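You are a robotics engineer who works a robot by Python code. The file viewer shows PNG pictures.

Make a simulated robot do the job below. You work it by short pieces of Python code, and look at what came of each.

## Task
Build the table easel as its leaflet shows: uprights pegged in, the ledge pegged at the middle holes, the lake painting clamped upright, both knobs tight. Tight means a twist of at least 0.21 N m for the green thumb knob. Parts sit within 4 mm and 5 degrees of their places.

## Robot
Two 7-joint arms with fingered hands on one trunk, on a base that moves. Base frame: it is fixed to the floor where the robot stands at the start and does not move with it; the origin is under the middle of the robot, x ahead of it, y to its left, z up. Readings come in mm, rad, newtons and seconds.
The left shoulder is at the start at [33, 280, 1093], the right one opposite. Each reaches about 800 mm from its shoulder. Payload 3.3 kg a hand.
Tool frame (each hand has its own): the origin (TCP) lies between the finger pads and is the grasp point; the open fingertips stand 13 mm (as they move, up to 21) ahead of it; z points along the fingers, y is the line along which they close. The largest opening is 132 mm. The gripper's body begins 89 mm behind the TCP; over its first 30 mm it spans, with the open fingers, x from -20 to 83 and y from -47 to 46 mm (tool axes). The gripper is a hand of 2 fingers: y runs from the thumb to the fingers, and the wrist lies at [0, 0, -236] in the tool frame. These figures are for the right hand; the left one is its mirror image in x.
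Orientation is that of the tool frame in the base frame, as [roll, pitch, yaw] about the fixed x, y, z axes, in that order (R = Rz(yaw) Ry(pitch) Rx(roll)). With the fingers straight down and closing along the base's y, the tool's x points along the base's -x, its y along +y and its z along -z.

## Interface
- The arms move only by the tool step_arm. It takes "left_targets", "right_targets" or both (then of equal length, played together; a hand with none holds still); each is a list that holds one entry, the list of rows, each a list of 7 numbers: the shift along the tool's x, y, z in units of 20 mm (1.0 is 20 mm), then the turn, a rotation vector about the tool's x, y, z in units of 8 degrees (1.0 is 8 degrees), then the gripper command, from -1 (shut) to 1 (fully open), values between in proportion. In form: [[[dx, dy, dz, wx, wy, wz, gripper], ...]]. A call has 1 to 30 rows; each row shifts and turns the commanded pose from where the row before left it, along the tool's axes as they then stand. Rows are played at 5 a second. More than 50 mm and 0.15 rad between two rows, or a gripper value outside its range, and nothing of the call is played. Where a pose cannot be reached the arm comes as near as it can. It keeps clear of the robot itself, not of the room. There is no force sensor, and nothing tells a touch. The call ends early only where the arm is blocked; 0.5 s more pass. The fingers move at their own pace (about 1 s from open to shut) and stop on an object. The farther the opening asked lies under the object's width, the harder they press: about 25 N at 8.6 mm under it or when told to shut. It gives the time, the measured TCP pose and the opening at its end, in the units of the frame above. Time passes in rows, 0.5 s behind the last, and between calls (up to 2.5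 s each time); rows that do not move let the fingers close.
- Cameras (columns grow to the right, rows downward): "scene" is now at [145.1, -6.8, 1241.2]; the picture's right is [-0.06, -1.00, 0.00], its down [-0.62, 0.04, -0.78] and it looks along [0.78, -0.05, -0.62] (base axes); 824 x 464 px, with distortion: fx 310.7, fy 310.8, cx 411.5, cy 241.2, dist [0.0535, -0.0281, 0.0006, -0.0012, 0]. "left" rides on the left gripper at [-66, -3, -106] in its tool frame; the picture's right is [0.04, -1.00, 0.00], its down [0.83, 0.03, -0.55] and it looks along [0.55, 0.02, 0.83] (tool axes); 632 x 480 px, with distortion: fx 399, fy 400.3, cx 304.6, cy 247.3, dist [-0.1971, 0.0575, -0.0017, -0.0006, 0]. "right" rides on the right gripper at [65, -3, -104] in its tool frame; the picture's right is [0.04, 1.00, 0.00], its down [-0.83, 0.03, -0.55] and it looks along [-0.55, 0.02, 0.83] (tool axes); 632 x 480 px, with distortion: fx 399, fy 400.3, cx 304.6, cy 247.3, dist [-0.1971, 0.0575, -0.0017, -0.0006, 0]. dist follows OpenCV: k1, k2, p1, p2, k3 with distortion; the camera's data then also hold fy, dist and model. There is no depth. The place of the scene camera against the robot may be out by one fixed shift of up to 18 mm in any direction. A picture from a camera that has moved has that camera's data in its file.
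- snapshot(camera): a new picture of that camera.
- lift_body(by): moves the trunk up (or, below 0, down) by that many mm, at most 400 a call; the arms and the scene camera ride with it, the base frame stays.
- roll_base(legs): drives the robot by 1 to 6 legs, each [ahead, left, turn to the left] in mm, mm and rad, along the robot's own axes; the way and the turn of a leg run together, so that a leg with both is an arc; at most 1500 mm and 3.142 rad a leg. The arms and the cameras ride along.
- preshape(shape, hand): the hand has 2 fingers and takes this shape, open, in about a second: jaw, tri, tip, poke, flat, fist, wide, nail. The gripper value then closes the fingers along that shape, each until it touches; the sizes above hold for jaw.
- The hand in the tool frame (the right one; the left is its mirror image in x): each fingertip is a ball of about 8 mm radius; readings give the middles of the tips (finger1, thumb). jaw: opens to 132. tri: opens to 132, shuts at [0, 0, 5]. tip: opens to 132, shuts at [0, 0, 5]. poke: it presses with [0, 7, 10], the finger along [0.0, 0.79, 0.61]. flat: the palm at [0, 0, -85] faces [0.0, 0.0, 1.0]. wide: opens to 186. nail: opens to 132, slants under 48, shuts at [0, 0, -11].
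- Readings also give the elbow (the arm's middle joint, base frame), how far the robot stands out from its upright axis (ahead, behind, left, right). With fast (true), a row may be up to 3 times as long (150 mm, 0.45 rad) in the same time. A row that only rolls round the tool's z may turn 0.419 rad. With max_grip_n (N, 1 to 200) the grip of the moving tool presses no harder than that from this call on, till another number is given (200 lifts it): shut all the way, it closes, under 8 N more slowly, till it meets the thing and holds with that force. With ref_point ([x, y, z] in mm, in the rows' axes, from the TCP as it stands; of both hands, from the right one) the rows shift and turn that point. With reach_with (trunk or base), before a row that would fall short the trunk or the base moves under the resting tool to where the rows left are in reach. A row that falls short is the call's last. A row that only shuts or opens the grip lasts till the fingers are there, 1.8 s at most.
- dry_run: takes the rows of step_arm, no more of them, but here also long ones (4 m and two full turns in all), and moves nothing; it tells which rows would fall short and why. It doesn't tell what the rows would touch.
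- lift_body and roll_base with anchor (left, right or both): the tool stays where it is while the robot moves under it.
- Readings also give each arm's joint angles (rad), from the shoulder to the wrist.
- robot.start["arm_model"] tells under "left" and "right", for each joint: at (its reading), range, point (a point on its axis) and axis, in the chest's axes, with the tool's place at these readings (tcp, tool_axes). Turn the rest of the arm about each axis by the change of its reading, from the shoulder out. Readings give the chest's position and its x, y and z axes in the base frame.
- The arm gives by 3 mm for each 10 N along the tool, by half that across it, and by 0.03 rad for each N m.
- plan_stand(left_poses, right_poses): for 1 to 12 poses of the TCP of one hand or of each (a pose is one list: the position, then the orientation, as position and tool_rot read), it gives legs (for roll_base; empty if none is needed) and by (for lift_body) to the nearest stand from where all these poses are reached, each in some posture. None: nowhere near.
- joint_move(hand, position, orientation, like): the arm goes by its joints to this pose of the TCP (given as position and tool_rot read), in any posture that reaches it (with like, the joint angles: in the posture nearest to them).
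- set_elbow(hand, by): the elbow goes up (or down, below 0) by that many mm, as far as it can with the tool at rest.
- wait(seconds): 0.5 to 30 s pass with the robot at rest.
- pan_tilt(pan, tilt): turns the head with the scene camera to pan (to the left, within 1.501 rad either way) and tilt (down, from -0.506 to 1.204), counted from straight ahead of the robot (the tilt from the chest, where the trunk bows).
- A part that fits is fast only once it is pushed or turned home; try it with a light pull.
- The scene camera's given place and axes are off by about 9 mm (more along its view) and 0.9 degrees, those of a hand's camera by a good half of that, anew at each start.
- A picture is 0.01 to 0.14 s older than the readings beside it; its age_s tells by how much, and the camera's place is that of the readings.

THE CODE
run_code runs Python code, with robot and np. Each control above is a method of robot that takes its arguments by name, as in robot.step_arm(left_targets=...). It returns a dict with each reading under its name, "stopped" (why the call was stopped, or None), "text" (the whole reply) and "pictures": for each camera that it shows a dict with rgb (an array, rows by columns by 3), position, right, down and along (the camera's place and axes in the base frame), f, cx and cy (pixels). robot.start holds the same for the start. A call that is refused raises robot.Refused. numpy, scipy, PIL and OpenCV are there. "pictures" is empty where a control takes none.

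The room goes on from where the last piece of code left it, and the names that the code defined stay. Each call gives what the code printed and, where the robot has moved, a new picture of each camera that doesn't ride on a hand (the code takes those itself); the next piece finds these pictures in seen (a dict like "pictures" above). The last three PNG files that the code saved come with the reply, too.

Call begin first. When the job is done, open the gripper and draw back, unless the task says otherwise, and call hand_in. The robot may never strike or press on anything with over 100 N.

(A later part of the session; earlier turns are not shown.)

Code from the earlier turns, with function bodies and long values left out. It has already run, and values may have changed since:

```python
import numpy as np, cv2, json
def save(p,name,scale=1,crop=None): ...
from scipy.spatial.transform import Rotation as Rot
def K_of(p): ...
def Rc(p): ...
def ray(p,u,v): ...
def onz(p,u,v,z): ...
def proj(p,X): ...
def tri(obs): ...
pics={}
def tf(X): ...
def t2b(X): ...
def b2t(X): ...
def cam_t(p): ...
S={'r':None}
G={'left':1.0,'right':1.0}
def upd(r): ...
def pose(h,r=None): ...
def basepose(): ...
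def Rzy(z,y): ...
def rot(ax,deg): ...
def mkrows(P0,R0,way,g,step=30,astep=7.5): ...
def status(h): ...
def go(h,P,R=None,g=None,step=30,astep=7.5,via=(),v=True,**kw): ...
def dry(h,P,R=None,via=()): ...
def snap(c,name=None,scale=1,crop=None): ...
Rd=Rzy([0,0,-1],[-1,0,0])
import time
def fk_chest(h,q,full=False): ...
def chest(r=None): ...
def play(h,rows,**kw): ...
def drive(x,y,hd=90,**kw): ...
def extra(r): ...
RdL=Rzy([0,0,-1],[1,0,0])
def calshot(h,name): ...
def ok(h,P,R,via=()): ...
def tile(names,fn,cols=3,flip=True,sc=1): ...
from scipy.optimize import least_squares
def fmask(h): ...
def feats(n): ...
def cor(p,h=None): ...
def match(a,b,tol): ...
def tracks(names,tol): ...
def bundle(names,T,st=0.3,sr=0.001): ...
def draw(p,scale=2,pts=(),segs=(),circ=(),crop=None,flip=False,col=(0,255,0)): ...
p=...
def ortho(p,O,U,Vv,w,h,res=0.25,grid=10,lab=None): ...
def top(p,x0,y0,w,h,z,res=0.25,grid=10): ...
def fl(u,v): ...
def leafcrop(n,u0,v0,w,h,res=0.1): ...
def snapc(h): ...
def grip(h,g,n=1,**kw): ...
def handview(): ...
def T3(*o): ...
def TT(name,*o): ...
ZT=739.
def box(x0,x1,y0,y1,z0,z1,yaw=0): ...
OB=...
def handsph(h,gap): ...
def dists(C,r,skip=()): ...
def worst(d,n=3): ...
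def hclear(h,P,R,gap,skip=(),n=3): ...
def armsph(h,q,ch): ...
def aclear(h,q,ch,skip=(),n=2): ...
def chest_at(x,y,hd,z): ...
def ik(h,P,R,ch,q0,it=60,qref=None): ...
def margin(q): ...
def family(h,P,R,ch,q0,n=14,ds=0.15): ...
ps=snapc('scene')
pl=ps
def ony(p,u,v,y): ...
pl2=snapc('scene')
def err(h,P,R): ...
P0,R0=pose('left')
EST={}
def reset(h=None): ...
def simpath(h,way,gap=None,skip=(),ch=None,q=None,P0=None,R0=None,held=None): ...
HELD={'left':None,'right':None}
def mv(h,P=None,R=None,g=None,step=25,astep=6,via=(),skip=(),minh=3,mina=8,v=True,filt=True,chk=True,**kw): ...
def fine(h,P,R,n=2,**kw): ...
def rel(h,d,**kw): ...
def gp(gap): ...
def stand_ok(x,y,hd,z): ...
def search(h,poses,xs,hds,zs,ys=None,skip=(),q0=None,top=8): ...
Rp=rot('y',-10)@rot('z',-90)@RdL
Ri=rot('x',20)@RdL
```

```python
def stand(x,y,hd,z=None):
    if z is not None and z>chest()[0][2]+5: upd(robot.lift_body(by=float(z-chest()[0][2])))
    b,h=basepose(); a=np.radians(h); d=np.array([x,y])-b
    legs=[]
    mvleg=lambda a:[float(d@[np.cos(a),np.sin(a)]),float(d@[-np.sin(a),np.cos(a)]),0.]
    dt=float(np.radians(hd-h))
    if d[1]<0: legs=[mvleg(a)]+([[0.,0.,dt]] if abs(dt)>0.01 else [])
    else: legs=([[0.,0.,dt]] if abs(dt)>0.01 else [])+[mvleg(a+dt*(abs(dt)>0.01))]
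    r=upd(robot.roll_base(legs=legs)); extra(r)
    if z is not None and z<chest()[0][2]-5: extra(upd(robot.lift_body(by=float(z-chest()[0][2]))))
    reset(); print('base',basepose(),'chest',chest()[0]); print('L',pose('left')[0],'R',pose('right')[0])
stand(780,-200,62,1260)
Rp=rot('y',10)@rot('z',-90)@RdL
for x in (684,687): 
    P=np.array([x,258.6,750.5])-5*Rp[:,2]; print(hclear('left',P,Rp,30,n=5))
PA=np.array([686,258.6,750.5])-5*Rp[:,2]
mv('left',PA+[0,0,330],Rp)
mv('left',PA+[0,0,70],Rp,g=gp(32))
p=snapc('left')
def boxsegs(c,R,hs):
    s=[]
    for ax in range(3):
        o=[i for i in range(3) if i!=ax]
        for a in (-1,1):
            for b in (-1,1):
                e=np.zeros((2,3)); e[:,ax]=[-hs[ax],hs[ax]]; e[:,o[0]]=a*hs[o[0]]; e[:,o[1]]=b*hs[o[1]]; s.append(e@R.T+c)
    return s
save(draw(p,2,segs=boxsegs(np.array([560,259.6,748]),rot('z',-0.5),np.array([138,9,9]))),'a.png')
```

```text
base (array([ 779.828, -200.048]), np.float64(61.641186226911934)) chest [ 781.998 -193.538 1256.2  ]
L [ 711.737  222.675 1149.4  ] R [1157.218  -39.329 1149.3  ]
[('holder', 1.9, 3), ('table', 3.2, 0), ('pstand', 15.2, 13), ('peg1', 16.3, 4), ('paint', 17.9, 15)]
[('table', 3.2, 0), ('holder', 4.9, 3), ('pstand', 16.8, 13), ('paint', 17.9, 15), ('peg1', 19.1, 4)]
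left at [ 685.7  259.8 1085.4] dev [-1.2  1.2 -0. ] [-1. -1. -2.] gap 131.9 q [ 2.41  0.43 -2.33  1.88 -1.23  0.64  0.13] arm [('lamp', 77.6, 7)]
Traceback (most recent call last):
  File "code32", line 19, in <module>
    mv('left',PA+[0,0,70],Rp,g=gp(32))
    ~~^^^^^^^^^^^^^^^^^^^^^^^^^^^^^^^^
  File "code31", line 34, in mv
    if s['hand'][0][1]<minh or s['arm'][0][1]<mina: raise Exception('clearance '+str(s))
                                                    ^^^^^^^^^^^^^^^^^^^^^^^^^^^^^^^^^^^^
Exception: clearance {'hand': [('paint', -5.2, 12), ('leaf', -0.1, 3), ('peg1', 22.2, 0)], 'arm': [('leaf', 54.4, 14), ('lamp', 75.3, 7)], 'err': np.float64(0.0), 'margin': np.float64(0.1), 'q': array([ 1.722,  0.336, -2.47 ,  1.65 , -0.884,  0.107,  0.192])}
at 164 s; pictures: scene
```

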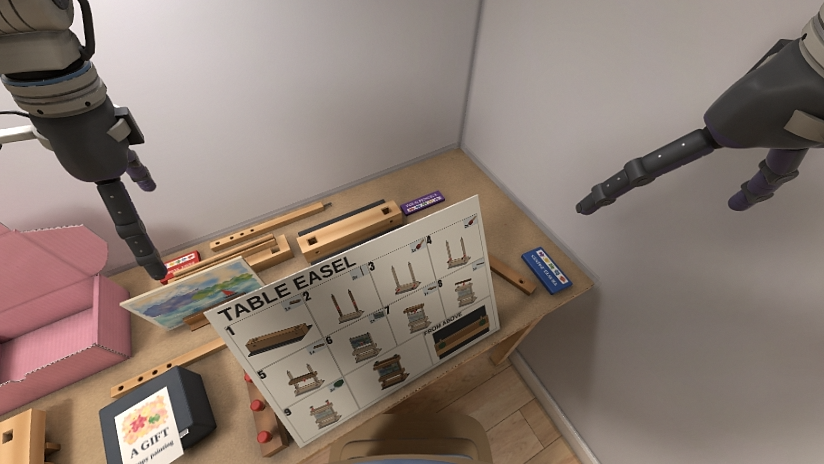

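```python
def boxsegs(c,R,hs):
    s=[]
    for ax in range(3):
        o=[i for i in range(3) if i!=ax]
        for a in (-1,1):
            for b in (-1,1):
                e=np.zeros((2,3)); e[:,ax]=[-hs[ax],hs[ax]]; e[:,o[0]]=a*hs[o[0]]; e[:,o[1]]=b*hs[o[1]]; s.append(e@R.T+c)
    return s
print(grip('left',gp(31)))
fine('left',PA+[0,0,60],Rp,n=1)
p=snapc('left')
save(draw(p,2,segs=boxsegs(np.array([560,259.6,748]),rot('z',-0.5),np.array([138,9,9]))+boxsegs(*OB['holder'])),'a.png')
```

```text
32.8
left at [687.3 258.1 813.5] dev [ 0.5 -0.5 -1.9] [-1. -1. -0.] gap 32.9 q [ 1.57  0.45 -2.18  1.61 -1.13 -0.02  0.08] arm [('leaf', 47.6, 14)]
at 170 s; pictures: scene, a.png
```

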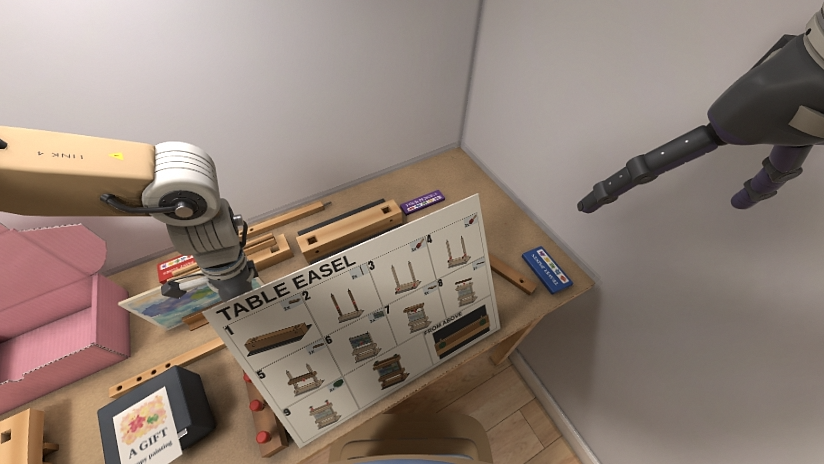

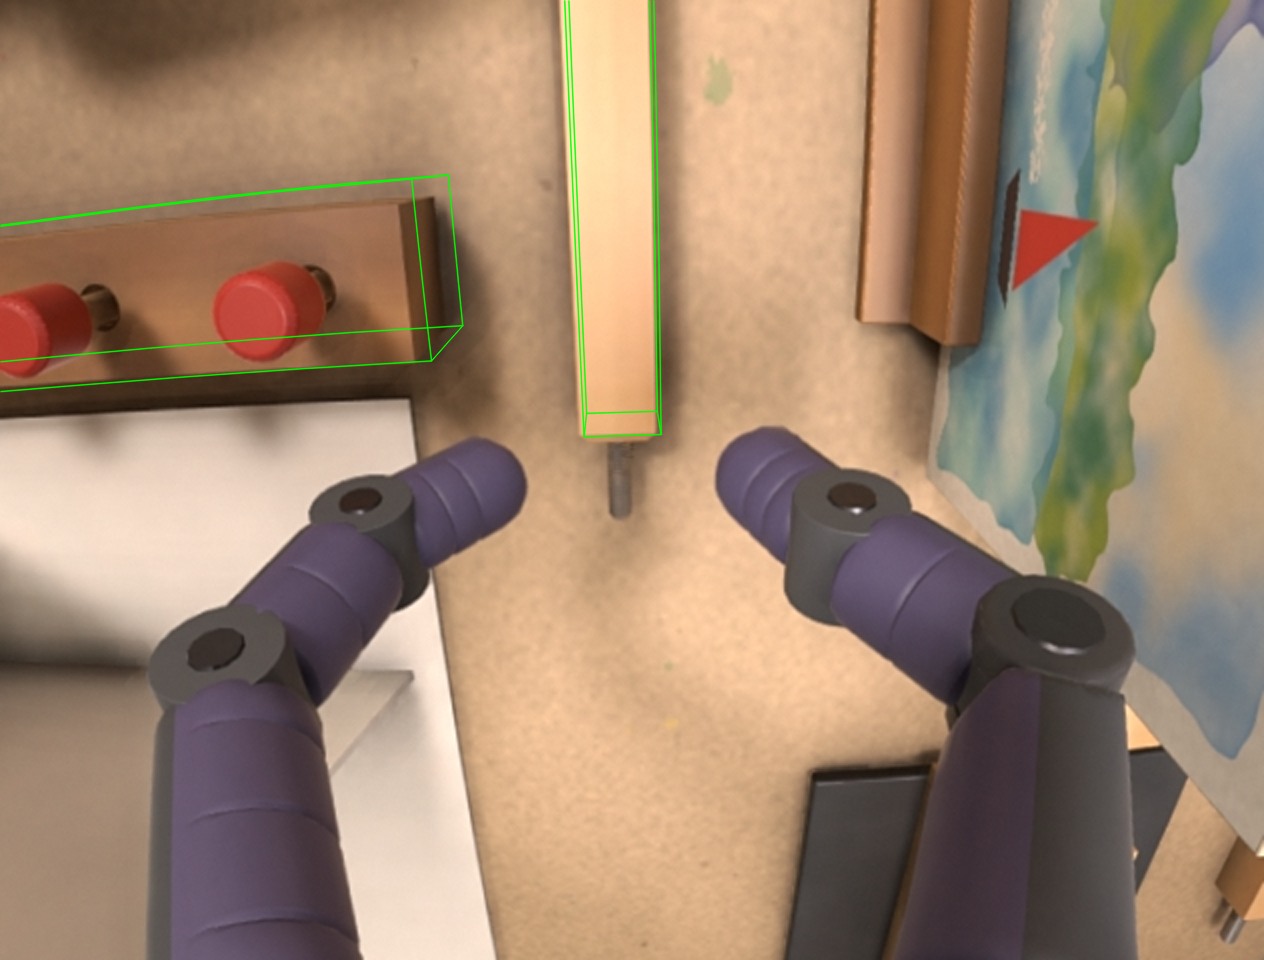

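```python
Rp=rot('z',-0.5)@Rp; PA=np.array([686,258.3,750.5])-5*Rp[:,2]
mv('left',PA+[0,0,15],Rp,step=12)
mv('left',PA,Rp,step=5,minh=1)
p=snapc('left'); a=draw(p,2,crop=(150,120,480,360))
print(grip('left',-1,max_grip_n=6),S['r']['left_fingertips']); extra(S['r'])
print(grip('left',-1),S['r']['left_fingertips'],pose('left')[0])
p=snapc('left'); save(np.hstack([a,draw(p,2,crop=(150,120,480,360))]),'a.png')
```

```text
left at [689.  258.5 770.8] dev [2.1 0.3 0.4] [ 1. -1. -1.] gap 32.9 q [ 1.42  0.41 -2.16  1.44 -1.08 -0.08 -0.02] arm [('leaf', 35.5, 14)]
left at [688.2 258.7 757.1] dev [1.4 0.5 1.7] [-2. -1. -0.] gap 32.9 q [ 1.39  0.4  -2.17  1.39 -1.05 -0.08 -0.04] arm [('leaf', 36.7, 14)]
14.8 [[0.4, 13.8, 5.7], [-0.2, -16.2, 4.5]]
  > left joints allow a turn about the tool's z of: [3.142, -3.316]
14.3 [[0.4, 13.8, 5.7], [-0.2, -16.2, 4.5]] [688.414 258.606 756.7  ]
at 175 s; pictures: scene, a.png
```

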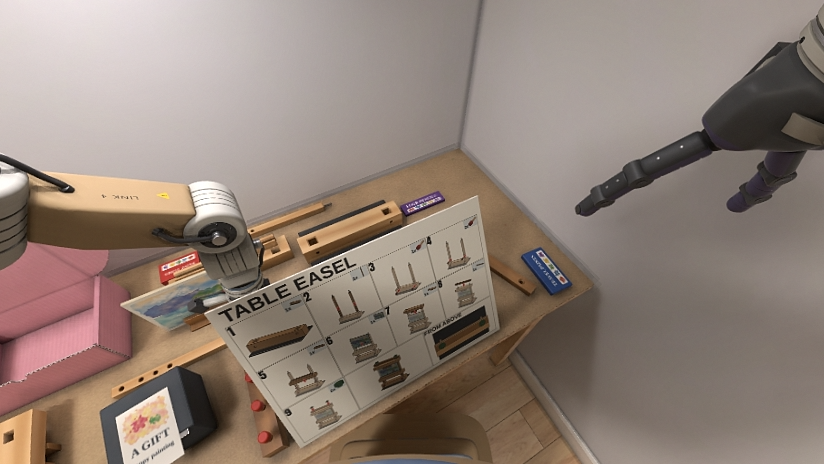

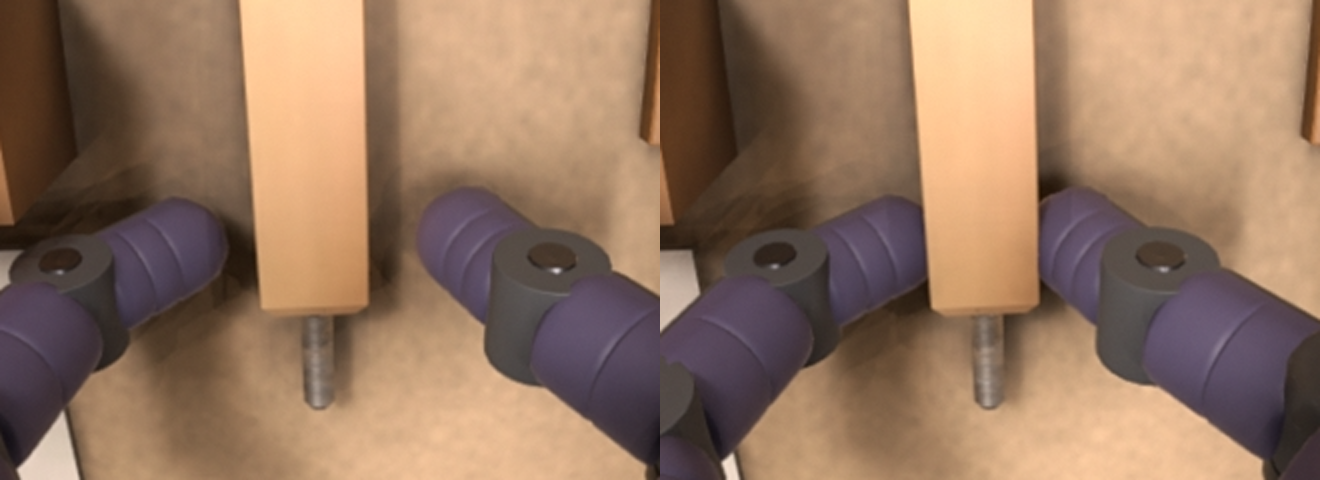

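```python
rel('left',[0,0,30],step=8,minh=1); a=snapc('left')
rel('left',[0,0,100],step=12); b=snapc('left')
save(np.hstack([a['rgb'],b['rgb']]),'a.png')
```

```text
left at [687.4 258.8 786.7] dev [0.  0.3 0.6] [ 1. -2. -0.] gap 14.3 q [ 1.46  0.44 -2.14  1.5  -1.11 -0.08  0.  ] arm [('leaf', 37.7, 14)]
left at [686.4 258.5 887.9] dev [-1.1 -0.1  1.5] [ 2. -1. -0.] gap 14.2 q [ 1.73  0.52 -2.1   1.76 -1.27  0.06  0.13] arm [('leaf', 96.3, 14)]
at 178 s; pictures: scene, a.png
```

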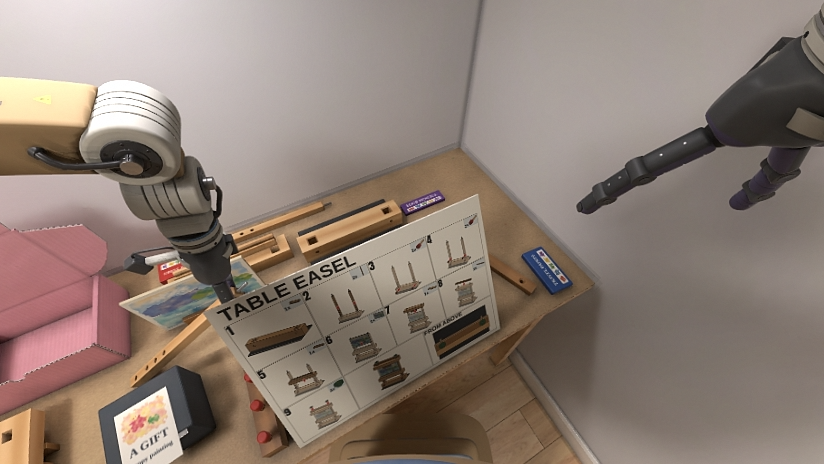

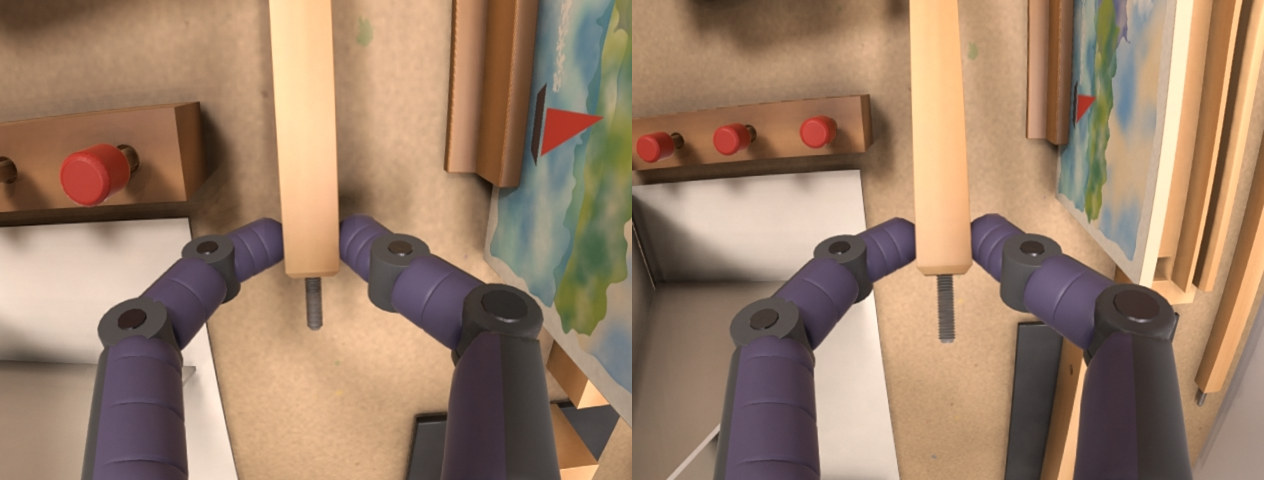

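```python
rel('left',[0,0,80],step=8); a=snapc('left')
rel('left',[0,0,50],step=2.5); b=snapc('left')
rel('left',[0,0,50],step=10); c_=snapc('left')
save(np.hstack([a['rgb'],b['rgb'],c_['rgb']]),'a.png')
```

```text
left at [687.6 258.1 965.6] dev [ 1.1 -0.4 -2. ] [-1. -0.  0.] gap 14.2 q [ 1.98  0.52 -2.14  1.88 -1.3   0.25  0.18] arm [('lamp', 117.1, 7)]
left at [ 688.2  257.3 1017.8] dev [ 0.8 -0.9  1.7] [-0. -0.  0.] gap 15.2 q [ 2.15  0.5  -2.17  1.9  -1.31  0.4   0.18] arm [('lamp', 88.3, 7)]
left at [ 689.4  258.4 1067.4] dev [1.5 0.8 0.2] [-0. -0.  0.] gap 9.7 q [ 2.3   0.47 -2.2   1.88 -1.33  0.55  0.13] arm [('lamp', 76.2, 7)]
at 186 s; pictures: scene, a.png
```

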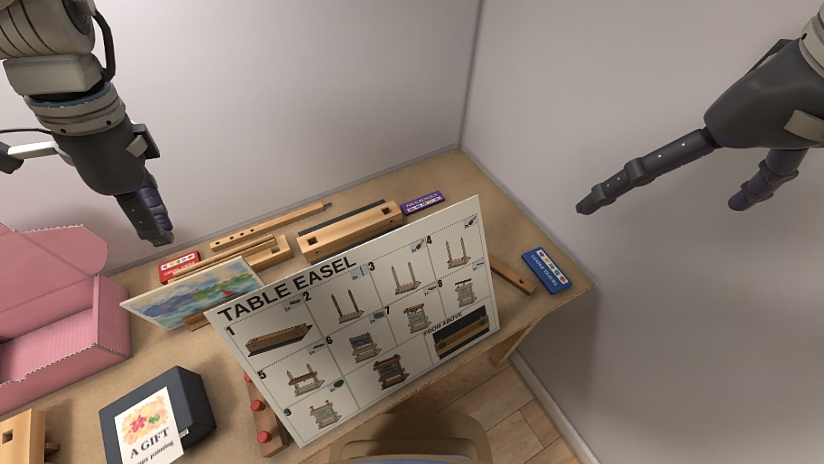

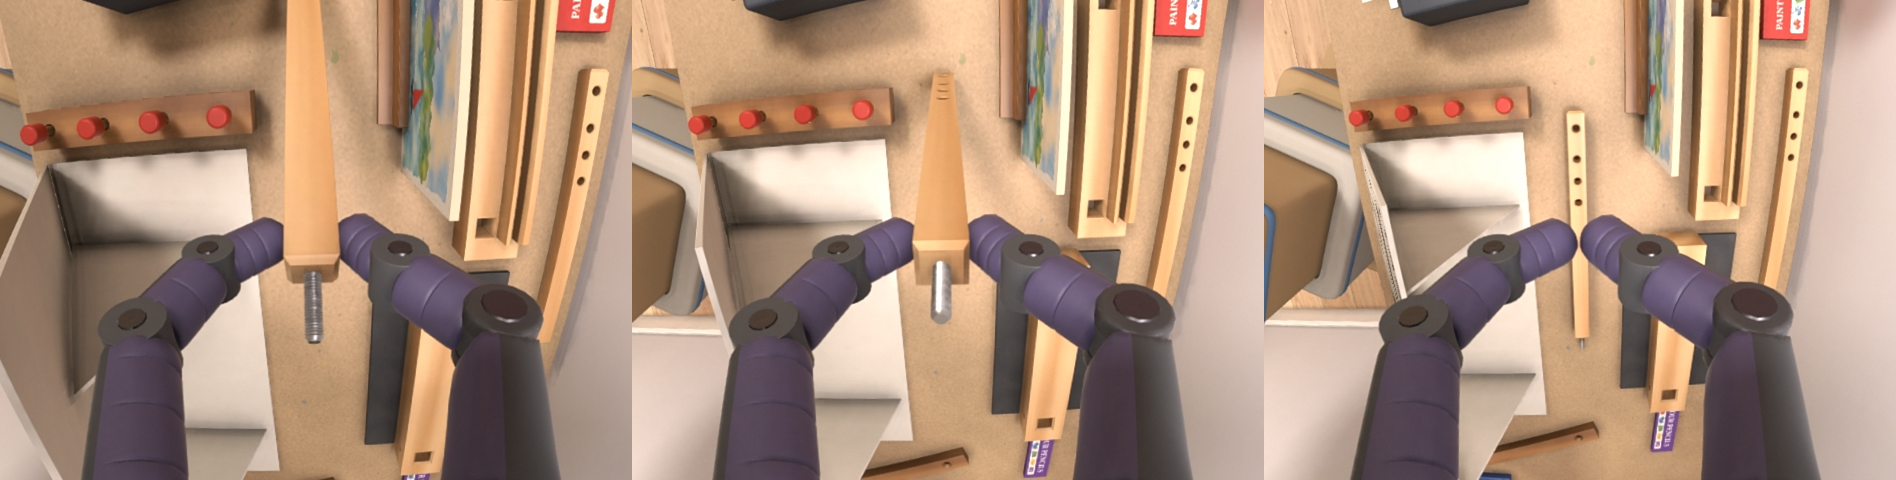

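```python
drop=[a,b,c_]
print(grip('left',gp(60),max_grip_n=200))
p=snapc('left'); pics['afterdrop']=p
segs=[]
for k in ('base','foot','paint','ledge','leaf'): segs+=boxsegs(*OB[k])
save(draw(p,2,segs=segs),'a.png')
save(top(p,630,190,340,140,757,0.25),'b.png')
# where did the upright's top front edge sit relative to the ball centres?
for q,(u,v),(u2,v2) in ((a,(286,256),(337,256)),(b,(913-632,241),(967-632,241))):
    o,d=ray(q,u,v);o2,d2=ray(q,u2,v2)
    s=18/np.linalg.norm(d-d2); X=o+s*(d+d2)/2; print(s,X-(q['P']+5*q['R'][:,2]))
```

```text
60.5
141.0186693345259 [ 7.564  0.515 -3.73 ]
133.19793074877498 [ 0.106  0.626 -0.718]
at 187 s; pictures: scene, a.png, b.png
```

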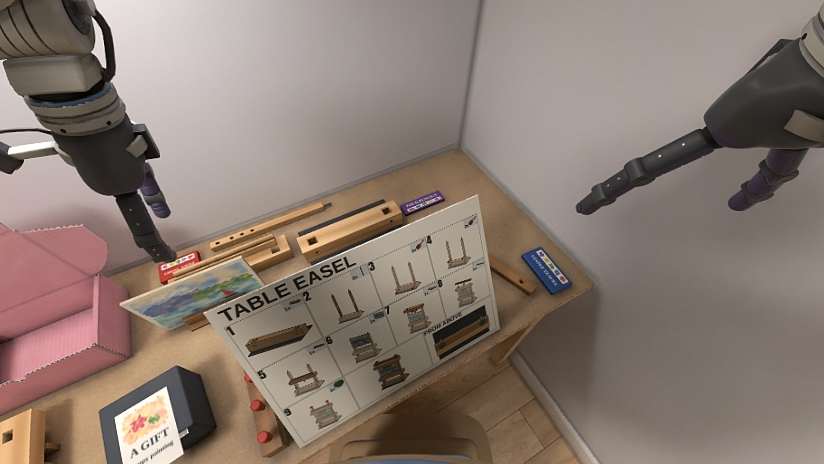

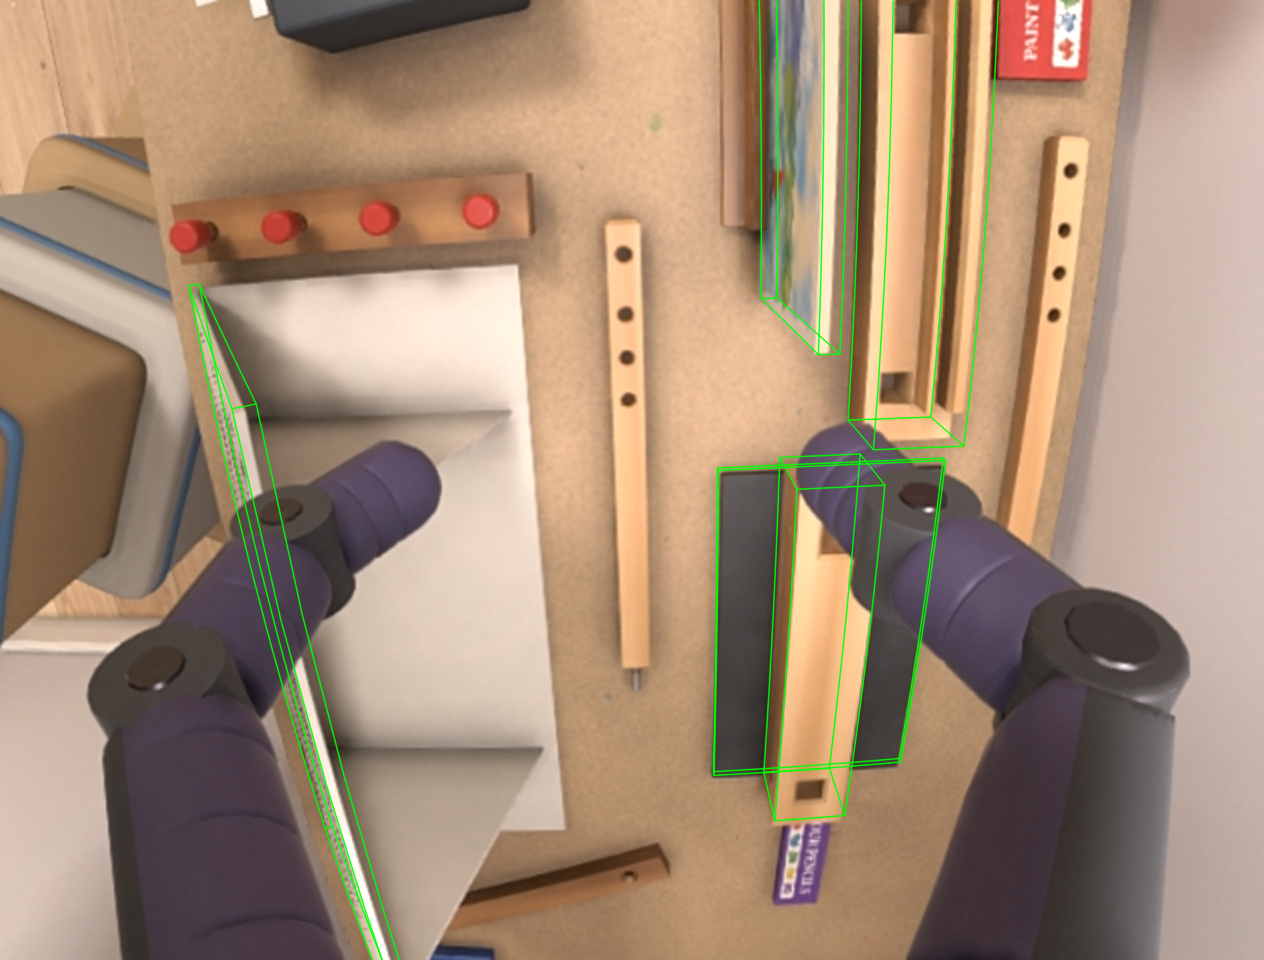

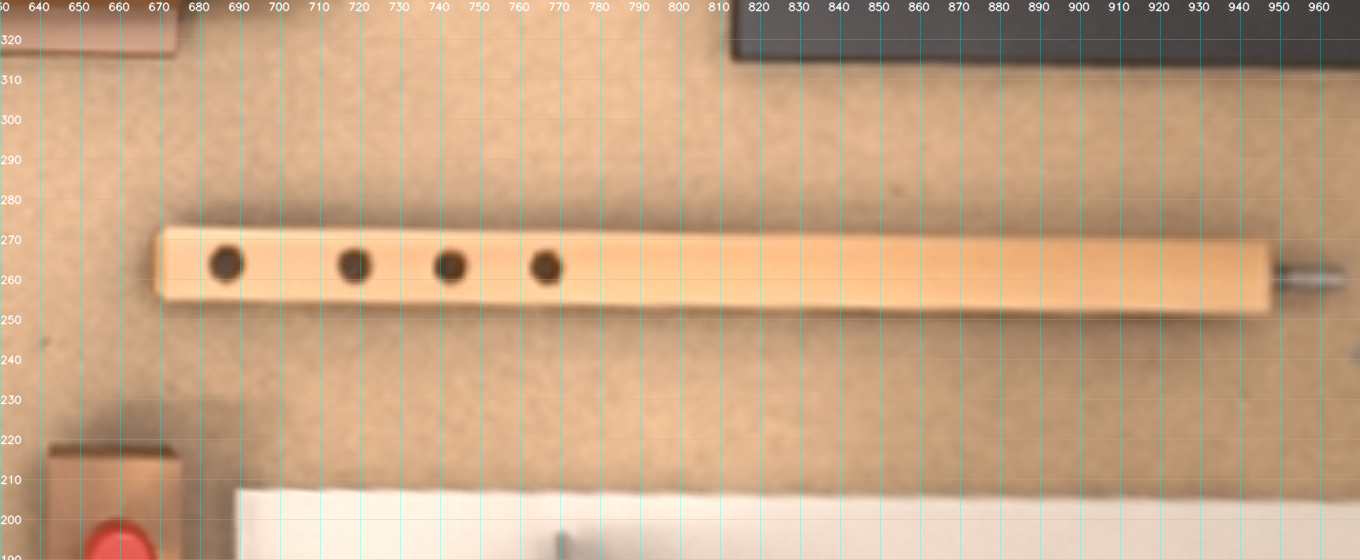

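```python
OB['holder']=box(641,673,22,217,ZT,772)
mv('left',[560,200,1120],rot('z',-60)@RdL)
def search2(h,poses,xs,hds,zs,ys=(0,40,90),skip=(),q0s=None,top=6):
    out=[]
    for q0 in q0s: out+=search(h,poses,xs,hds,zs,ys,skip,np.array(q0,float),top=0)
    out.sort(key=lambda o:-o[0])
    for o in out[:top]: print(o[0],o[1],round(o[2],2),o[3],*o[4])
    return out
t0=time.time()
for name,Rk,Ri in (('camera up',rot('y',40)@rot('z',-90)@Rd,rot('x',50)@Rd),('camera down',rot('y',40)@rot('z',90)@Rd,rot('x',50)@rot('z',180)@Rd)):
    Pk=np.array([865,262,750.])-5*Rk[:,2]; print(name,hclear('right',Pk,Rk,32,n=4),hclear('right',np.array([1032,375,955]),Ri,32))
    o=search2('right',[(Pk,Rk),([1032,375,1010],Ri),([1032,375,955],Ri)],range(650,1000,100),[75,90,110,130],[1100,1200,1300],ys=(0,60),q0s=[[1.7,.5,-2.1,1.5,-1.0,0,1.5 if name=='camera up' else -1.]])
print(time.time()-t0)
```

```text
left at [ 559.6  198.2 1121.2] dev [-0.4 -1.8  1.2] [-1.  6. -1.] gap 60.5 q [ 2.88  1.03 -2.36  2.36 -1.47  0.67  0.56] arm [('lamp', 124.9, 12)]
camera up [('table', 2.7, 0), ('foot', 10.6, 3), ('base', 26.9, 6), ('gusR', 62.8, 33)] [('leaf', 52.6, 33), ('gusR', 77.0, 30), ('base', 155.5, 0)]
15.4 (950, -263, 130, 1300) 0.14 15.4 [ 0.8   0.72 -1.6   1.06 -0.24  0.2   2.52] [ 1.86  0.82 -2.35  2.07 -1.33 -0.91  2.03] [ 1.69  0.79 -2.37  1.95 -1.14 -1.02  1.93]
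11.1 (850, -190, 110, 1200) 0.09 11.1 [ 1.06  0.8  -1.64  1.55 -0.51  0.05  2.5 ] [ 2.14  0.74 -2.19  2.29 -1.38 -0.69  1.87] [ 1.98  0.71 -2.25  2.23 -1.29 -0.86  1.86]
10.5 (750, -190, 110, 1300) 0.07 10.5 [ 0.84  0.8  -1.73  1.15 -0.3   0.36  2.27] [ 1.87  1.3  -2.33  2.19 -0.57 -0.96  0.82] [ 1.71  1.21 -2.49  2.08 -0.09 -0.99  0.59]
9.3 (850, -190, 110, 1300) 0.22 9.3 [ 0.86  0.57 -1.66  1.08 -0.37  0.22  2.33] [ 1.83  0.7  -2.29  2.13 -1.14 -0.98  1.75] [ 1.68  0.69 -2.35  2.01 -0.86 -1.08  1.55]
8.2 (750, -263, 130, 1300) 0.06 8.2 [ 0.7   1.11 -1.88  1.17  0.16  0.46  2.55] [ 2.15  2.11 -2.28  2.18 -0.68 -0.87  0.32] [ 1.82  1.88 -2.5   2.07 -0.03 -0.84  0.22]
5.8 (950, -190, 110, 1200) 0.03 18.4 [ 1.07  0.5  -1.58  1.35 -0.58 -0.03  2.57] [ 2.07  0.35 -2.11  2.07 -1.44 -0.56  2.07] [ 1.93  0.32 -2.18  2.01 -1.4  -0.71  2.11]
camera down [('table', 2.7, 0), ('foot', 18.0, 11), ('base', 26.9, 15), ('gusR', 56.9, 30)] [('leaf', 52.6, 33), ('gusR', 100.4, 33), ('base', 155.5, 0)]
21.2 (950, -190, 110, 1200) 0.12 21.2 [ 1.16  0.49 -1.75  1.37 -0.47  0.01 -0.48] [ 2.13  0.31 -2.2   2.08 -1.35 -0.54 -1.05] [ 1.99  0.26 -2.28  2.02 -1.3  -0.67 -1.01]
15.1 (850, -190, 110, 1200) 0.16 15.1 [ 1.16  0.79 -1.81  1.56 -0.41  0.07 -0.57] [ 2.2   0.7  -2.28  2.29 -1.3  -0.68 -1.26] [ 2.05  0.66 -2.36  2.23 -1.21 -0.85 -1.26]
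12.5 (850, -190, 110, 1300) 0.06 13.3 [ 0.94  0.57 -1.85  1.1  -0.24  0.25 -0.69] [ 1.9   0.63 -2.42  2.13 -1.05 -0.96 -1.35] [ 1.76  0.59 -2.5   2.01 -0.82 -1.05 -1.47]
11.1 (950, -263, 130, 1300) 0.06 18.5 [ 0.89  0.72 -1.81  1.07 -0.11  0.21 -0.49] [ 1.92  0.76 -2.47  2.08 -1.25 -0.89 -1.08] [ 1.76  0.72 -2.51  1.96 -1.08 -0.98 -1.14]
10.1 (950, -190, 110, 1100) 0.05 32.5 [ 1.4   0.61 -1.68  1.68 -0.66 -0.06 -0.27] [ 2.41  0.39 -2.06  2.09 -1.42 -0.27 -1.18] [ 2.27  0.36 -2.12  2.12 -1.41 -0.42 -1.07]
7.8 (950, -190, 110, 1300) 0.17 7.8 [ 0.95  0.26 -1.82  0.84 -0.31  0.24 -0.63] [ 1.86  0.23 -2.34  1.93 -1.22 -0.76 -1.04] [ 1.71  0.2  -2.4   1.8  -1.12 -0.86 -1.09]
5.72600531578064
at 190 s; pictures: scene
```

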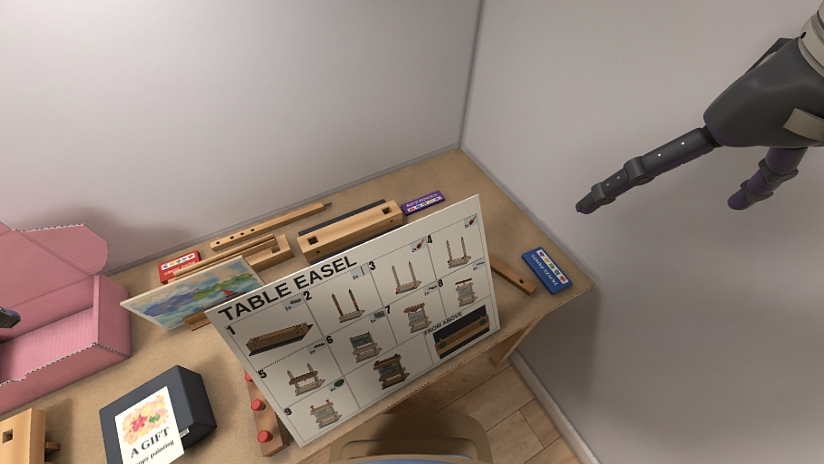

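```python
def evalstand(st,jobs):
    ch=chest_at(*st); print(st,stand_ok(*st))
    for h,P,R,q0 in jobs:
        q,e=ik(h,P,R,ch,np.array(q0,float)); print('  ',h,np.round(P),'e',round(e,1),'m',round(margin(q),2),aclear(h,q,ch,n=1),q.round(2))
Rp=rot('z',-90)@RdL
Rh=rot('y',-85)@Rp
Rr=rot('y',20)@rot('z',90)@Rd
Ri=rot('x',20)@Rd
qL=[1.7,.5,-2.1,1.5,-1.0,0,0]; qR=[2.2,.4,-2.1,1.5,-1.0,0.5,0.]
for st in ((800,-200,62,1260),(850,-190,75,1260),(900,-170,90,1260),(820,-170,90,1260),(880,-180,80,1240)):
    evalstand(st,[('left',[824,262,755],Rp,qL),('left',[824,262,755],rot('y',-15)@Rp,qL),('left',[850,250,1000],Rh,qL),('right',[850,250,1105],Rr,qR),('right',[1032,377,1060],Ri,qR),('right',[1032,377,1010],Ri,qR)])
```

```text
(800, -200, 62, 1260) True
   left [824 262 755] e 0.0 m 0.38 [('leaf', 42.7, 13)] [ 1.37  0.16 -2.18  1.09 -0.9   0.08 -0.06]
   left [824 262 755] e 0.0 m 0.44 [('leaf', 44.8, 13)] [ 1.33  0.44 -2.12  1.35 -0.63 -0.05 -0.15]
   left [ 850  250 1000] e 0.0 m 0.58 [('leaf', 60.1, 14)] [ 1.12  1.07 -1.99  1.8   0.51  0.39 -0.46]
   right [ 850  250 1105] e 79.6 m 0.0 [('lamp', 160.1, 14)] [ 2.14 -0.4  -2.29  0.9  -0.35  1.22 -0.02]
   right [1032  377 1060] e 46.4 m 0.0 [('lamp', 213.7, 12)] [ 1.88 -0.4  -2.57  0.56 -0.44  0.71  1.11]
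   right [1032  377 1010] e 47.1 m 0.0 [('leaf', 172.3, 14)] [ 1.77 -0.4  -2.57  0.54 -0.44  0.63  1.07]
(850, -190, 75, 1260) True
   left [824 262 755] e 0.0 m 0.33 [('leaf', 38.9, 13)] [ 1.35 -0.04 -2.24  0.88 -0.9   0.2  -0.24]
   left [824 262 755] e 0.0 m 0.43 [('leaf', 40.2, 13)] [ 1.34  0.25 -2.14  1.17 -0.65  0.09 -0.31]
   left [ 850  250 1000] e 0.0 m 0.68 [('leaf', 60.1, 14)] [ 1.14  0.9  -1.88  1.63  0.34  0.58 -0.43]
   right [ 850  250 1105] e 6.6 m 0.0 [('lamp', 138.7, 13)] [ 2.13 -0.4  -2.34  0.85 -0.38  1.1   0.1 ]
   right [1032  377 1060] e 5.7 m 0.0 [('lamp', 166.7, 12)] [ 1.88 -0.4  -2.57  0.48 -0.78  0.82  1.04]
   right [1032  377 1010] e 4.8 m 0.0 [('wallR', 184.4, 0)] [ 1.77 -0.4  -2.57  0.46 -0.75  0.73  1.04]
(900, -170, 90, 1260) True
   left [824 262 755] e 0.0 m 0.08 [('leaf', 29.1, 11)] [ 1.27 -0.32 -2.4   0.52 -0.9   0.42 -0.45]
   left [824 262 755] e 0.0 m 0.37 [('leaf', 34.0, 11)] [ 1.31  0.   -2.19  0.9  -0.68  0.27 -0.49]
   left [ 850  250 1000] e 0.0 m 0.77 [('leaf', 60.0, 14)] [ 1.16  0.66 -1.79  1.39  0.15  0.81 -0.45]
   right [ 850  250 1105] e 0.0 m 0.28 [('lamp', 111.4, 12)] [ 2.11 -0.12 -1.97  1.2  -0.9   0.71 -0.  ]
   right [1032  377 1060] e 0.0 m 0.27 [('wallR', 129.9, 0)] [ 1.98  0.06 -2.    1.13 -1.2   0.22  1.11]
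   right [1032  377 1010] e 0.0 m 0.33 [('wallR', 129.9, 0)] [ 1.87  0.07 -2.01  1.16 -1.14  0.12  1.13]
(820, -170, 90, 1260) True
   left [824 262 755] e 26.6 m 0.0 [('leaf', 11.3, 13)] [ 1.34 -0.4  -2.57  0.67 -0.64  0.44 -0.12]
   left [824 262 755] e 0.0 m 0.06 [('leaf', 18.4, 11)] [ 1.21 -0.34 -2.32  0.44 -0.7   0.48 -0.44]
   left [ 850  250 1000] e 0.0 m 0.8 [('leaf', 60.1, 14)] [ 1.15  0.48 -1.77  1.35  0.13  0.66 -0.45]
   right [ 850  250 1105] e 0.0 m 0.55 [('lamp', 106.6, 12)] [ 2.14  0.15 -1.97  1.46 -0.91  0.64 -0.06]
   right [1032  377 1060] e 0.0 m 0.3 [('lamp', 130.6, 12)] [ 2.01  0.29 -2.03  1.3  -1.17  0.18  1.03]
   right [1032  377 1010] e 0.0 m 0.37 [('wallR', 154.8, 7)] [ 1.9   0.3  -2.04  1.32 -1.1   0.09  1.04]
(880, -180, 80, 1240) True
   left [824 262 755] e 0.0 m 0.35 [('leaf', 39.7, 13)] [ 1.41 -0.03 -2.22  0.99 -0.93  0.18 -0.26]
   left [824 262 755] e 0.0 m 0.43 [('leaf', 39.8, 13)] [ 1.39  0.25 -2.13  1.23 -0.69  0.1  -0.34]
   left [ 850  250 1000] e 0.0 m 0.71 [('leaf', 60.1, 14)] [ 1.19  0.9  -1.86  1.64  0.25  0.64 -0.42]
   right [ 850  250 1105] e 0.0 m 0.0 [('lamp', 130.0, 12)] [ 2.13 -0.4  -2.12  0.79 -0.85  1.03 -0.17]
   right [1032  377 1060] e 0.0 m 0.04 [('lamp', 145.6, 12)] [ 1.92 -0.36 -2.28  0.47 -1.14  0.65  0.82]
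   right [1032  377 1010] e 0.0 m 0.1 [('wallR', 150.6, 0)] [ 1.83 -0.3  -2.17  0.56 -1.1   0.45  0.84]
at 190 s; pictures: none, as the robot has not moved
```

```python
def simstand(x,y,hd,z):
    b,h0=basepose(); z0=chest()[0][2]; d=np.array([x,y])-b; zt=max(z,z0)
    seq=[(*b,h0,z0),(*b,h0,zt)]+([(x,y,h0,zt)] if d[1]<0 else [(*b,hd,zt)])+[(x,y,hd,zt),(x,y,hd,z)]
    w={}
    for s0,s1 in zip(seq[:-1],seq[1:]):
        for s in np.linspace(s0,s1,12):
            ch=chest_at(*s)
            if not stand_ok(*s): w['BODY']=(0,0)
            for h in ('left','right'):
                q=np.array(S['r'][h+'_joint angles']); P,R=fk_chest(h,q); P=ch[1]@P+ch[0]; R=ch[1]@R
                hs=handsph(h,S['r'][h+'_finger_gap'])
                if HELD[h] is not None: hs=np.vstack([hs,HELD[h]])
                a=armsph(h,q,ch); C=np.vstack([hs[:,:3]@R.T+P,a[:,:3]]); r=np.r_[hs[:,3],a[:,3]]
                for k,v in dists(C,r).items():
                    k=h[0]+':'+k
                    if k not in w or v[0]<w[k][0]: w[k]=v
    return worst(w,4)
def gostand(x,y,hd,z,mn=25):
    w=simstand(x,y,hd,z); print(w)
    if w[0][1]<mn: raise Exception('stand clearance')
    stand(x,y,hd,z)
def park(h,ahead=430,side=170,dz=-85,az=0,tilt=5,**kw):
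    b,hd=basepose(); Rb=rot('z',hd-90); s=1 if h=='right' else -1
    P=np.r_[b,chest()[0][2]]+Rb@[s*side,ahead,dz]
    mv(h,P,Rb@rot('x',tilt)@rot('z',az)@(Rd if h=='right' else RdL),**kw)
park('right',dz=-110); park('left',ahead=420,side=200,dz=-110,az=-45)
gostand(900,-172,90,1260)
status('left');status('right')
```

```text
right at [1132.8   97.9 1146.7] dev [-0.9  0.4 -0.8] [-0. -2.  1.] gap 131.1 q [ 2.39  0.2  -2.13  1.53 -1.22  0.71  1.25] arm [('wallR', 154.8, 7)]
left at [ 803.1  265.2 1145.6] dev [-0.3  0.8 -1.6] [ 0. -1.  2.] gap 60.5 q [ 2.45  0.26 -2.19  1.64 -1.14  0.71  0.51] arm [('lamp', 81.5, 12)]
[('l:lamp', 81.4, 47), ('r:lamp', 100.7, 47), ('r:wallR', 101.4, 41), ('r:leaf', 132.4, 0)]
base (array([ 897.557, -170.656]), np.float64(89.8880055268615)) chest [ 896.066 -163.854 1255.9  ]
L [ 699.097  250.984 1144.9  ] R [1068.947  259.945 1147.3  ]
left P [ 699.1  251.  1144.9] z [-0.001  0.089 -0.996] y [ 0.71  -0.701 -0.063] gap 60.5 q [2.449, 0.269, -2.194, 1.646, -1.14, 0.709, 0.513] elb [ 558.   48. 1465.]
right P [1068.9  259.9 1147.3] z [-0.002  0.089 -0.996] y [-1.    -0.001  0.002] gap 131.1 q [2.389, 0.206, -2.124, 1.536, -1.222, 0.707, 1.257] elb [1212.   62. 1454.]
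at 198 s; pictures: scene
```

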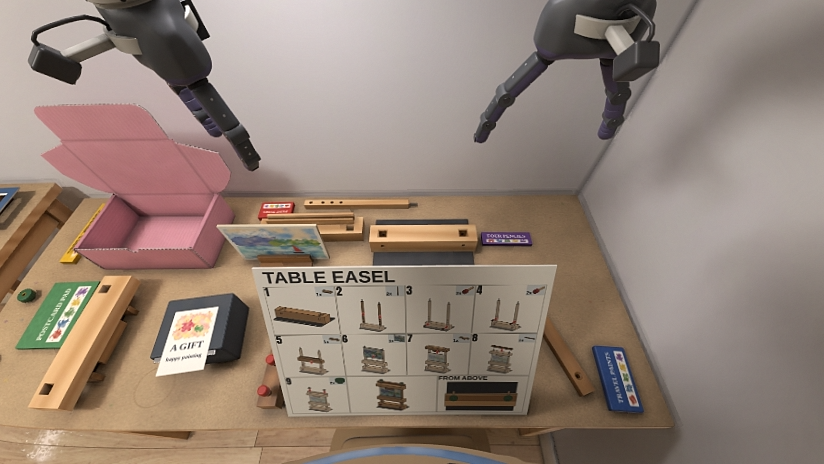

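```python
from scipy.ndimage import map_coordinates, gaussian_filter
def m_box(x0,x1,y0,y1,z0,z1,axes=(0,1,2),trim=1.5):
    lo=np.array([x0,y0,z0.__float__()]);hi=np.array([x1,y1,z1.__float__()]);E=[]
    for ax in axes:
        o=[i for i in range(3) if i!=ax]
        for a in (0,1):
            for b in (0,1):
                e=np.zeros((2,3));e[:,ax]=[lo[ax]+trim,hi[ax]-trim];e[:,o[0]]=(lo,hi)[a][o[0]];e[:,o[1]]=(lo,hi)[b][o[1]]
                E.append((e,[np.eye(3)[o[0]]*(2*a-1),np.eye(3)[o[1]]*(2*b-1)]))
    return E
def m_circ(c,n,r,N=12):
    n=np.array(n,float);a=np.cross(n,[.3,.5,.8]);a/=np.linalg.norm(a);b=np.cross(n,a);E=[]
    for t in np.arange(N)*2*np.pi/N:
        m=np.array(c)+r*(a*np.cos(t)+b*np.sin(t)); d=(-a*np.sin(t)+b*np.cos(t))*r*np.pi/N*.8
        E.append((np.array([m-d,m+d]),[n]))
    return E
def m_poly(pts,n): 
    pts=np.array(pts,float); E=[]
    for a,b in zip(pts,np.roll(pts,-1,0)): E.append((np.array([a+(b-a)*.12,b-(b-a)*.12]),[np.array(n,float)]))
    return E
def occl(p,X,sph):
    if sph is None or len(sph)==0: return np.zeros(len(X),bool)
    d=X-p['position'];L=np.linalg.norm(d,axis=1);d/=L[:,None];c=sph[:,:3]-p['position']
    t=d@c.T; dd=(c**2).sum(1)[None]-t**2
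    return ((dd<(sph[:,3]+1)**2)&(t>15)&(t<L[:,None]+2)).any(1)
def boxoccl(p,X,boxes):
    m=np.zeros(len(X),bool)
    for c,R,hs in boxes:
        o=(p['position']-c)@R; d=(X-p['position'])@R
        with np.errstate(all='ignore'): t1=(-hs-o)/d;t2=(hs-o)/d
        tn=np.minimum(t1,t2).max(1);tf=np.maximum(t1,t2).min(1); m|=(tn<tf)&(tn<0.99)&(tf>0)
    return m
def handocc():
    L=[]
    for h in ('left','right'):
        P,R=pose(h);s=handsph(h,S['r'][h+'_finger_gap'])[:24]; L.append(np.c_[s[:,:3]@R.T+P,s[:,3]])
    return np.vstack(L)
def snapc(h):
    p=snap(h); p['h']=h
    if h!='scene': p['P'],p['R']=pose(h)
    p['occ']=handocc(); p['poses']={k:pose(k) for k in ('left','right')}
    return cor(p)
def samples(p,E,P,R,boxes=(),ds=3.):
    Xs=[];Ts=[];co=R.T@(p['position']-P)
    for e,ns in E:
        L=np.linalg.norm(e[1]-e[0]);n=max(1,int(L/ds));X=e[0]+np.outer((np.arange(n)+.5)/n,e[1]-e[0])
        d=co-X;d/=np.linalg.norm(d,axis=1)[:,None];vis=np.max([d@k for k in ns],axis=0)>0.06
        Xs.append(X[vis]);Ts.append(np.tile((e[1]-e[0])/L,(vis.sum(),1)))
    X=np.vstack(Xs);Tn=np.vstack(Ts);W=X@R.T+P;Xc=(W-p['position'])@Rc(p)
    k=(Xc[:,2]>20)&((Xc[:,0]**2+Xc[:,1]**2)<(1.45*Xc[:,2])**2)
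    X,Tn,W=X[k],Tn[k],W[k]
    if len(X)==0: return X,Tn
    uv=proj(p,W);H,Wd=p['rgb'].shape[:2]
    k=(uv[:,0]>6)&(uv[:,0]<Wd-7)&(uv[:,1]>6)&(uv[:,1]<H-7)&~occl(p,W,p.get('occ'))&~boxoccl(p,W,boxes)
    return X[k],Tn[k]
def fit(views,E,P,R,sig=(3,3,3,2,2,2),ws=(7,5,3,2,2),boxes=(),v=True,ds=3.,thr=2.5):
    P=np.array(P,float);P0,R0=P.copy(),R.copy();x=np.zeros(6);sg=np.array(sig,float)*[1,1,1,np.pi/180,np.pi/180,np.pi/180]+1e-7
    T=lambda x:(P0+x[:3],Rot.from_rotvec(x[3:]).as_matrix()@R0)
    for w in ws:
        P,R=T(x);obs=[]
        for p in views:
            if 'sm' not in p: p['sm']=gaussian_filter(p['rgb'].astype(float),(0.7,0.7,0))
            X,Tn=samples(p,E,P,R,boxes,ds)
            if len(X)==0: continue
            uv=proj(p,X@R.T+P);t=proj(p,(X+Tn*.5)@R.T+P)-uv;t/=np.linalg.norm(t,axis=1)[:,None];n=np.c_[-t[:,1],t[:,0]]
            s=np.arange(-w-1,w+1.01,.25);g=0
            for o in(-1,0,1):
                q=uv[:,None]+s[None,:,None]*n[:,None]+o*t[:,None]
                g=g+np.stack([map_coordinates(p['sm'][...,c],[q[...,1],q[...,0]],order=1,mode='nearest') for c in range(3)],-1)/3
            gr=np.linalg.norm(g[:,4:]-g[:,:-4],axis=2);sm=s[2:-2]
            pk=np.zeros_like(gr,bool);pk[:,1:-1]=(gr[:,1:-1]>=gr[:,2:])&(gr[:,1:-1]>=gr[:,:-2])
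            sc=np.where(pk,np.sqrt(gr)*np.exp(-.5*(sm/w)**2),0);j=sc.argmax(1);ii=np.arange(len(j));k=(sc[ii,j]>0)&(gr[ii,j]>thr)
            wj=np.clip(j[:,None]+np.arange(-3,4),0,len(sm)-1);ww=gr[ii[:,None],wj];ww=(ww-ww.min(1,keepdims=True))+1e-6;off=(ww*sm[wj]).sum(1)/ww.sum(1)
            obs.append((p,X[k],n[k],(uv+off[:,None]*n)[k]))
        def res(y):
            P,R=T(y*sg);r=[((proj(p,X@R.T+P)-m)*n).sum(1) for p,X,n,m in obs if len(X)]
            r=np.concatenate(r);c=max(0.5,w/4);return np.r_[np.sign(r)*np.sqrt(np.log1p((r/c)**2))*c/0.8,y]
        so=least_squares(res,x/sg,x_scale=1,diff_step=None,max_nfev=20);x=so.x*sg
    P,R=T(x);r=so.fun[:-6]*.8;sd=np.sqrt(np.diag(np.linalg.inv(so.jac.T@so.jac)))*sg*[1,1,1,57.3,57.3,57.3]
    if v: print('fit P',P.round(2),'d',x[:3].round(2),'rot',np.degrees(x[3:]).round(2),'n',len(r),'med',np.median(np.abs(r)).round(2),'sd',sd.round(2))
    return P,R
def show(p,items,scale=2,crop=None,flip=False,boxes=()):
    if crop=='auto':
        uv=np.vstack([proj(p,samples(p,E,P,R)[0]@R.T+P) for E,P,R in items]); crop=(*(uv.min(0)-25),*(uv.max(0)+25))
    im=draw(p,scale,crop=crop);x0,y0=(max(0,int(crop[0])),max(0,int(crop[1]))) if crop is not None else (0,0)
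    for k,(E,P,R) in enumerate(items):
        X,_=samples(p,E,P,R,boxes,2.)
        if len(X):
            for u in (proj(p,X@R.T+P)-[x0,y0]+.5)*scale-.5: cv2.circle(im,tuple(np.round(u*16).astype(int).tolist()),12,[(0,255,0),(0,160,255),(255,0,255),(255,255,0)][k%4],-1,cv2.LINE_AA,4)
    return np.ascontiguousarray(im[::-1,::-1]) if flip else im
def hcat(ims):
    H=max(i.shape[0] for i in ims); return np.hstack([np.pad(i,((0,H-i.shape[0]),(0,4),(0,0))) for i in ims])
# upright frame: origin bottom centre, z along it, holes along y
UL=280.
M_UP=m_box(-9,9,-9,9,2,UL-2,axes=(2,))
for s_ in (-1,1):
    for z in (18,50,74,98): M_UP+=m_circ([0,9*s_,z],[0,s_,0],4.3,10)
def Rzx(z,x):
    z=np.array(z,float);z/=np.linalg.norm(z);x=np.array(x,float);x-=z*(x@z);x/=np.linalg.norm(x);return np.array([x,np.cross(z,x),z]).T
Rp=rot('z',-0.6)@rot('y',-15)@rot('z',-90)@RdL
grip('left',gp(33))
mv('left',[790,262,1060],Rp); mv('left',[775,262,880],Rp)
pa=snapc('left')
UA=fit([pa],M_UP,[669,263.7,748],Rzx([1,-.01,0],[0,1,0]),sig=(3,3,1,0,0,2))
save(show(pa,[(M_UP,*UA)]),'a.png')
```

```text
left at [ 791.3  261.1 1059.6] dev [ 1.3 -0.9 -0.4] [-4.  2. -5.] gap 34.6 q [ 2.18  0.23 -2.2   1.58 -0.79  0.63 -0.11] arm [('lamp', 130.5, 12)]
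left at [773.8 263.3 882.2] dev [-1.2  1.3  2.2] [ 2. -2.  6.] gap 34.6 q [ 1.74  0.26 -2.22  1.48 -0.71  0.28 -0.28] arm [('leaf', 91.0, 14)]
fit P [669.03 263.2  746.51] d [ 0.03 -0.5  -1.49] rot [ 0.    0.   -0.16] n 160 med 0.12 sd [0.32 0.12 0.71 0.   0.   0.04]
at 203 s; pictures: scene, a.png
```

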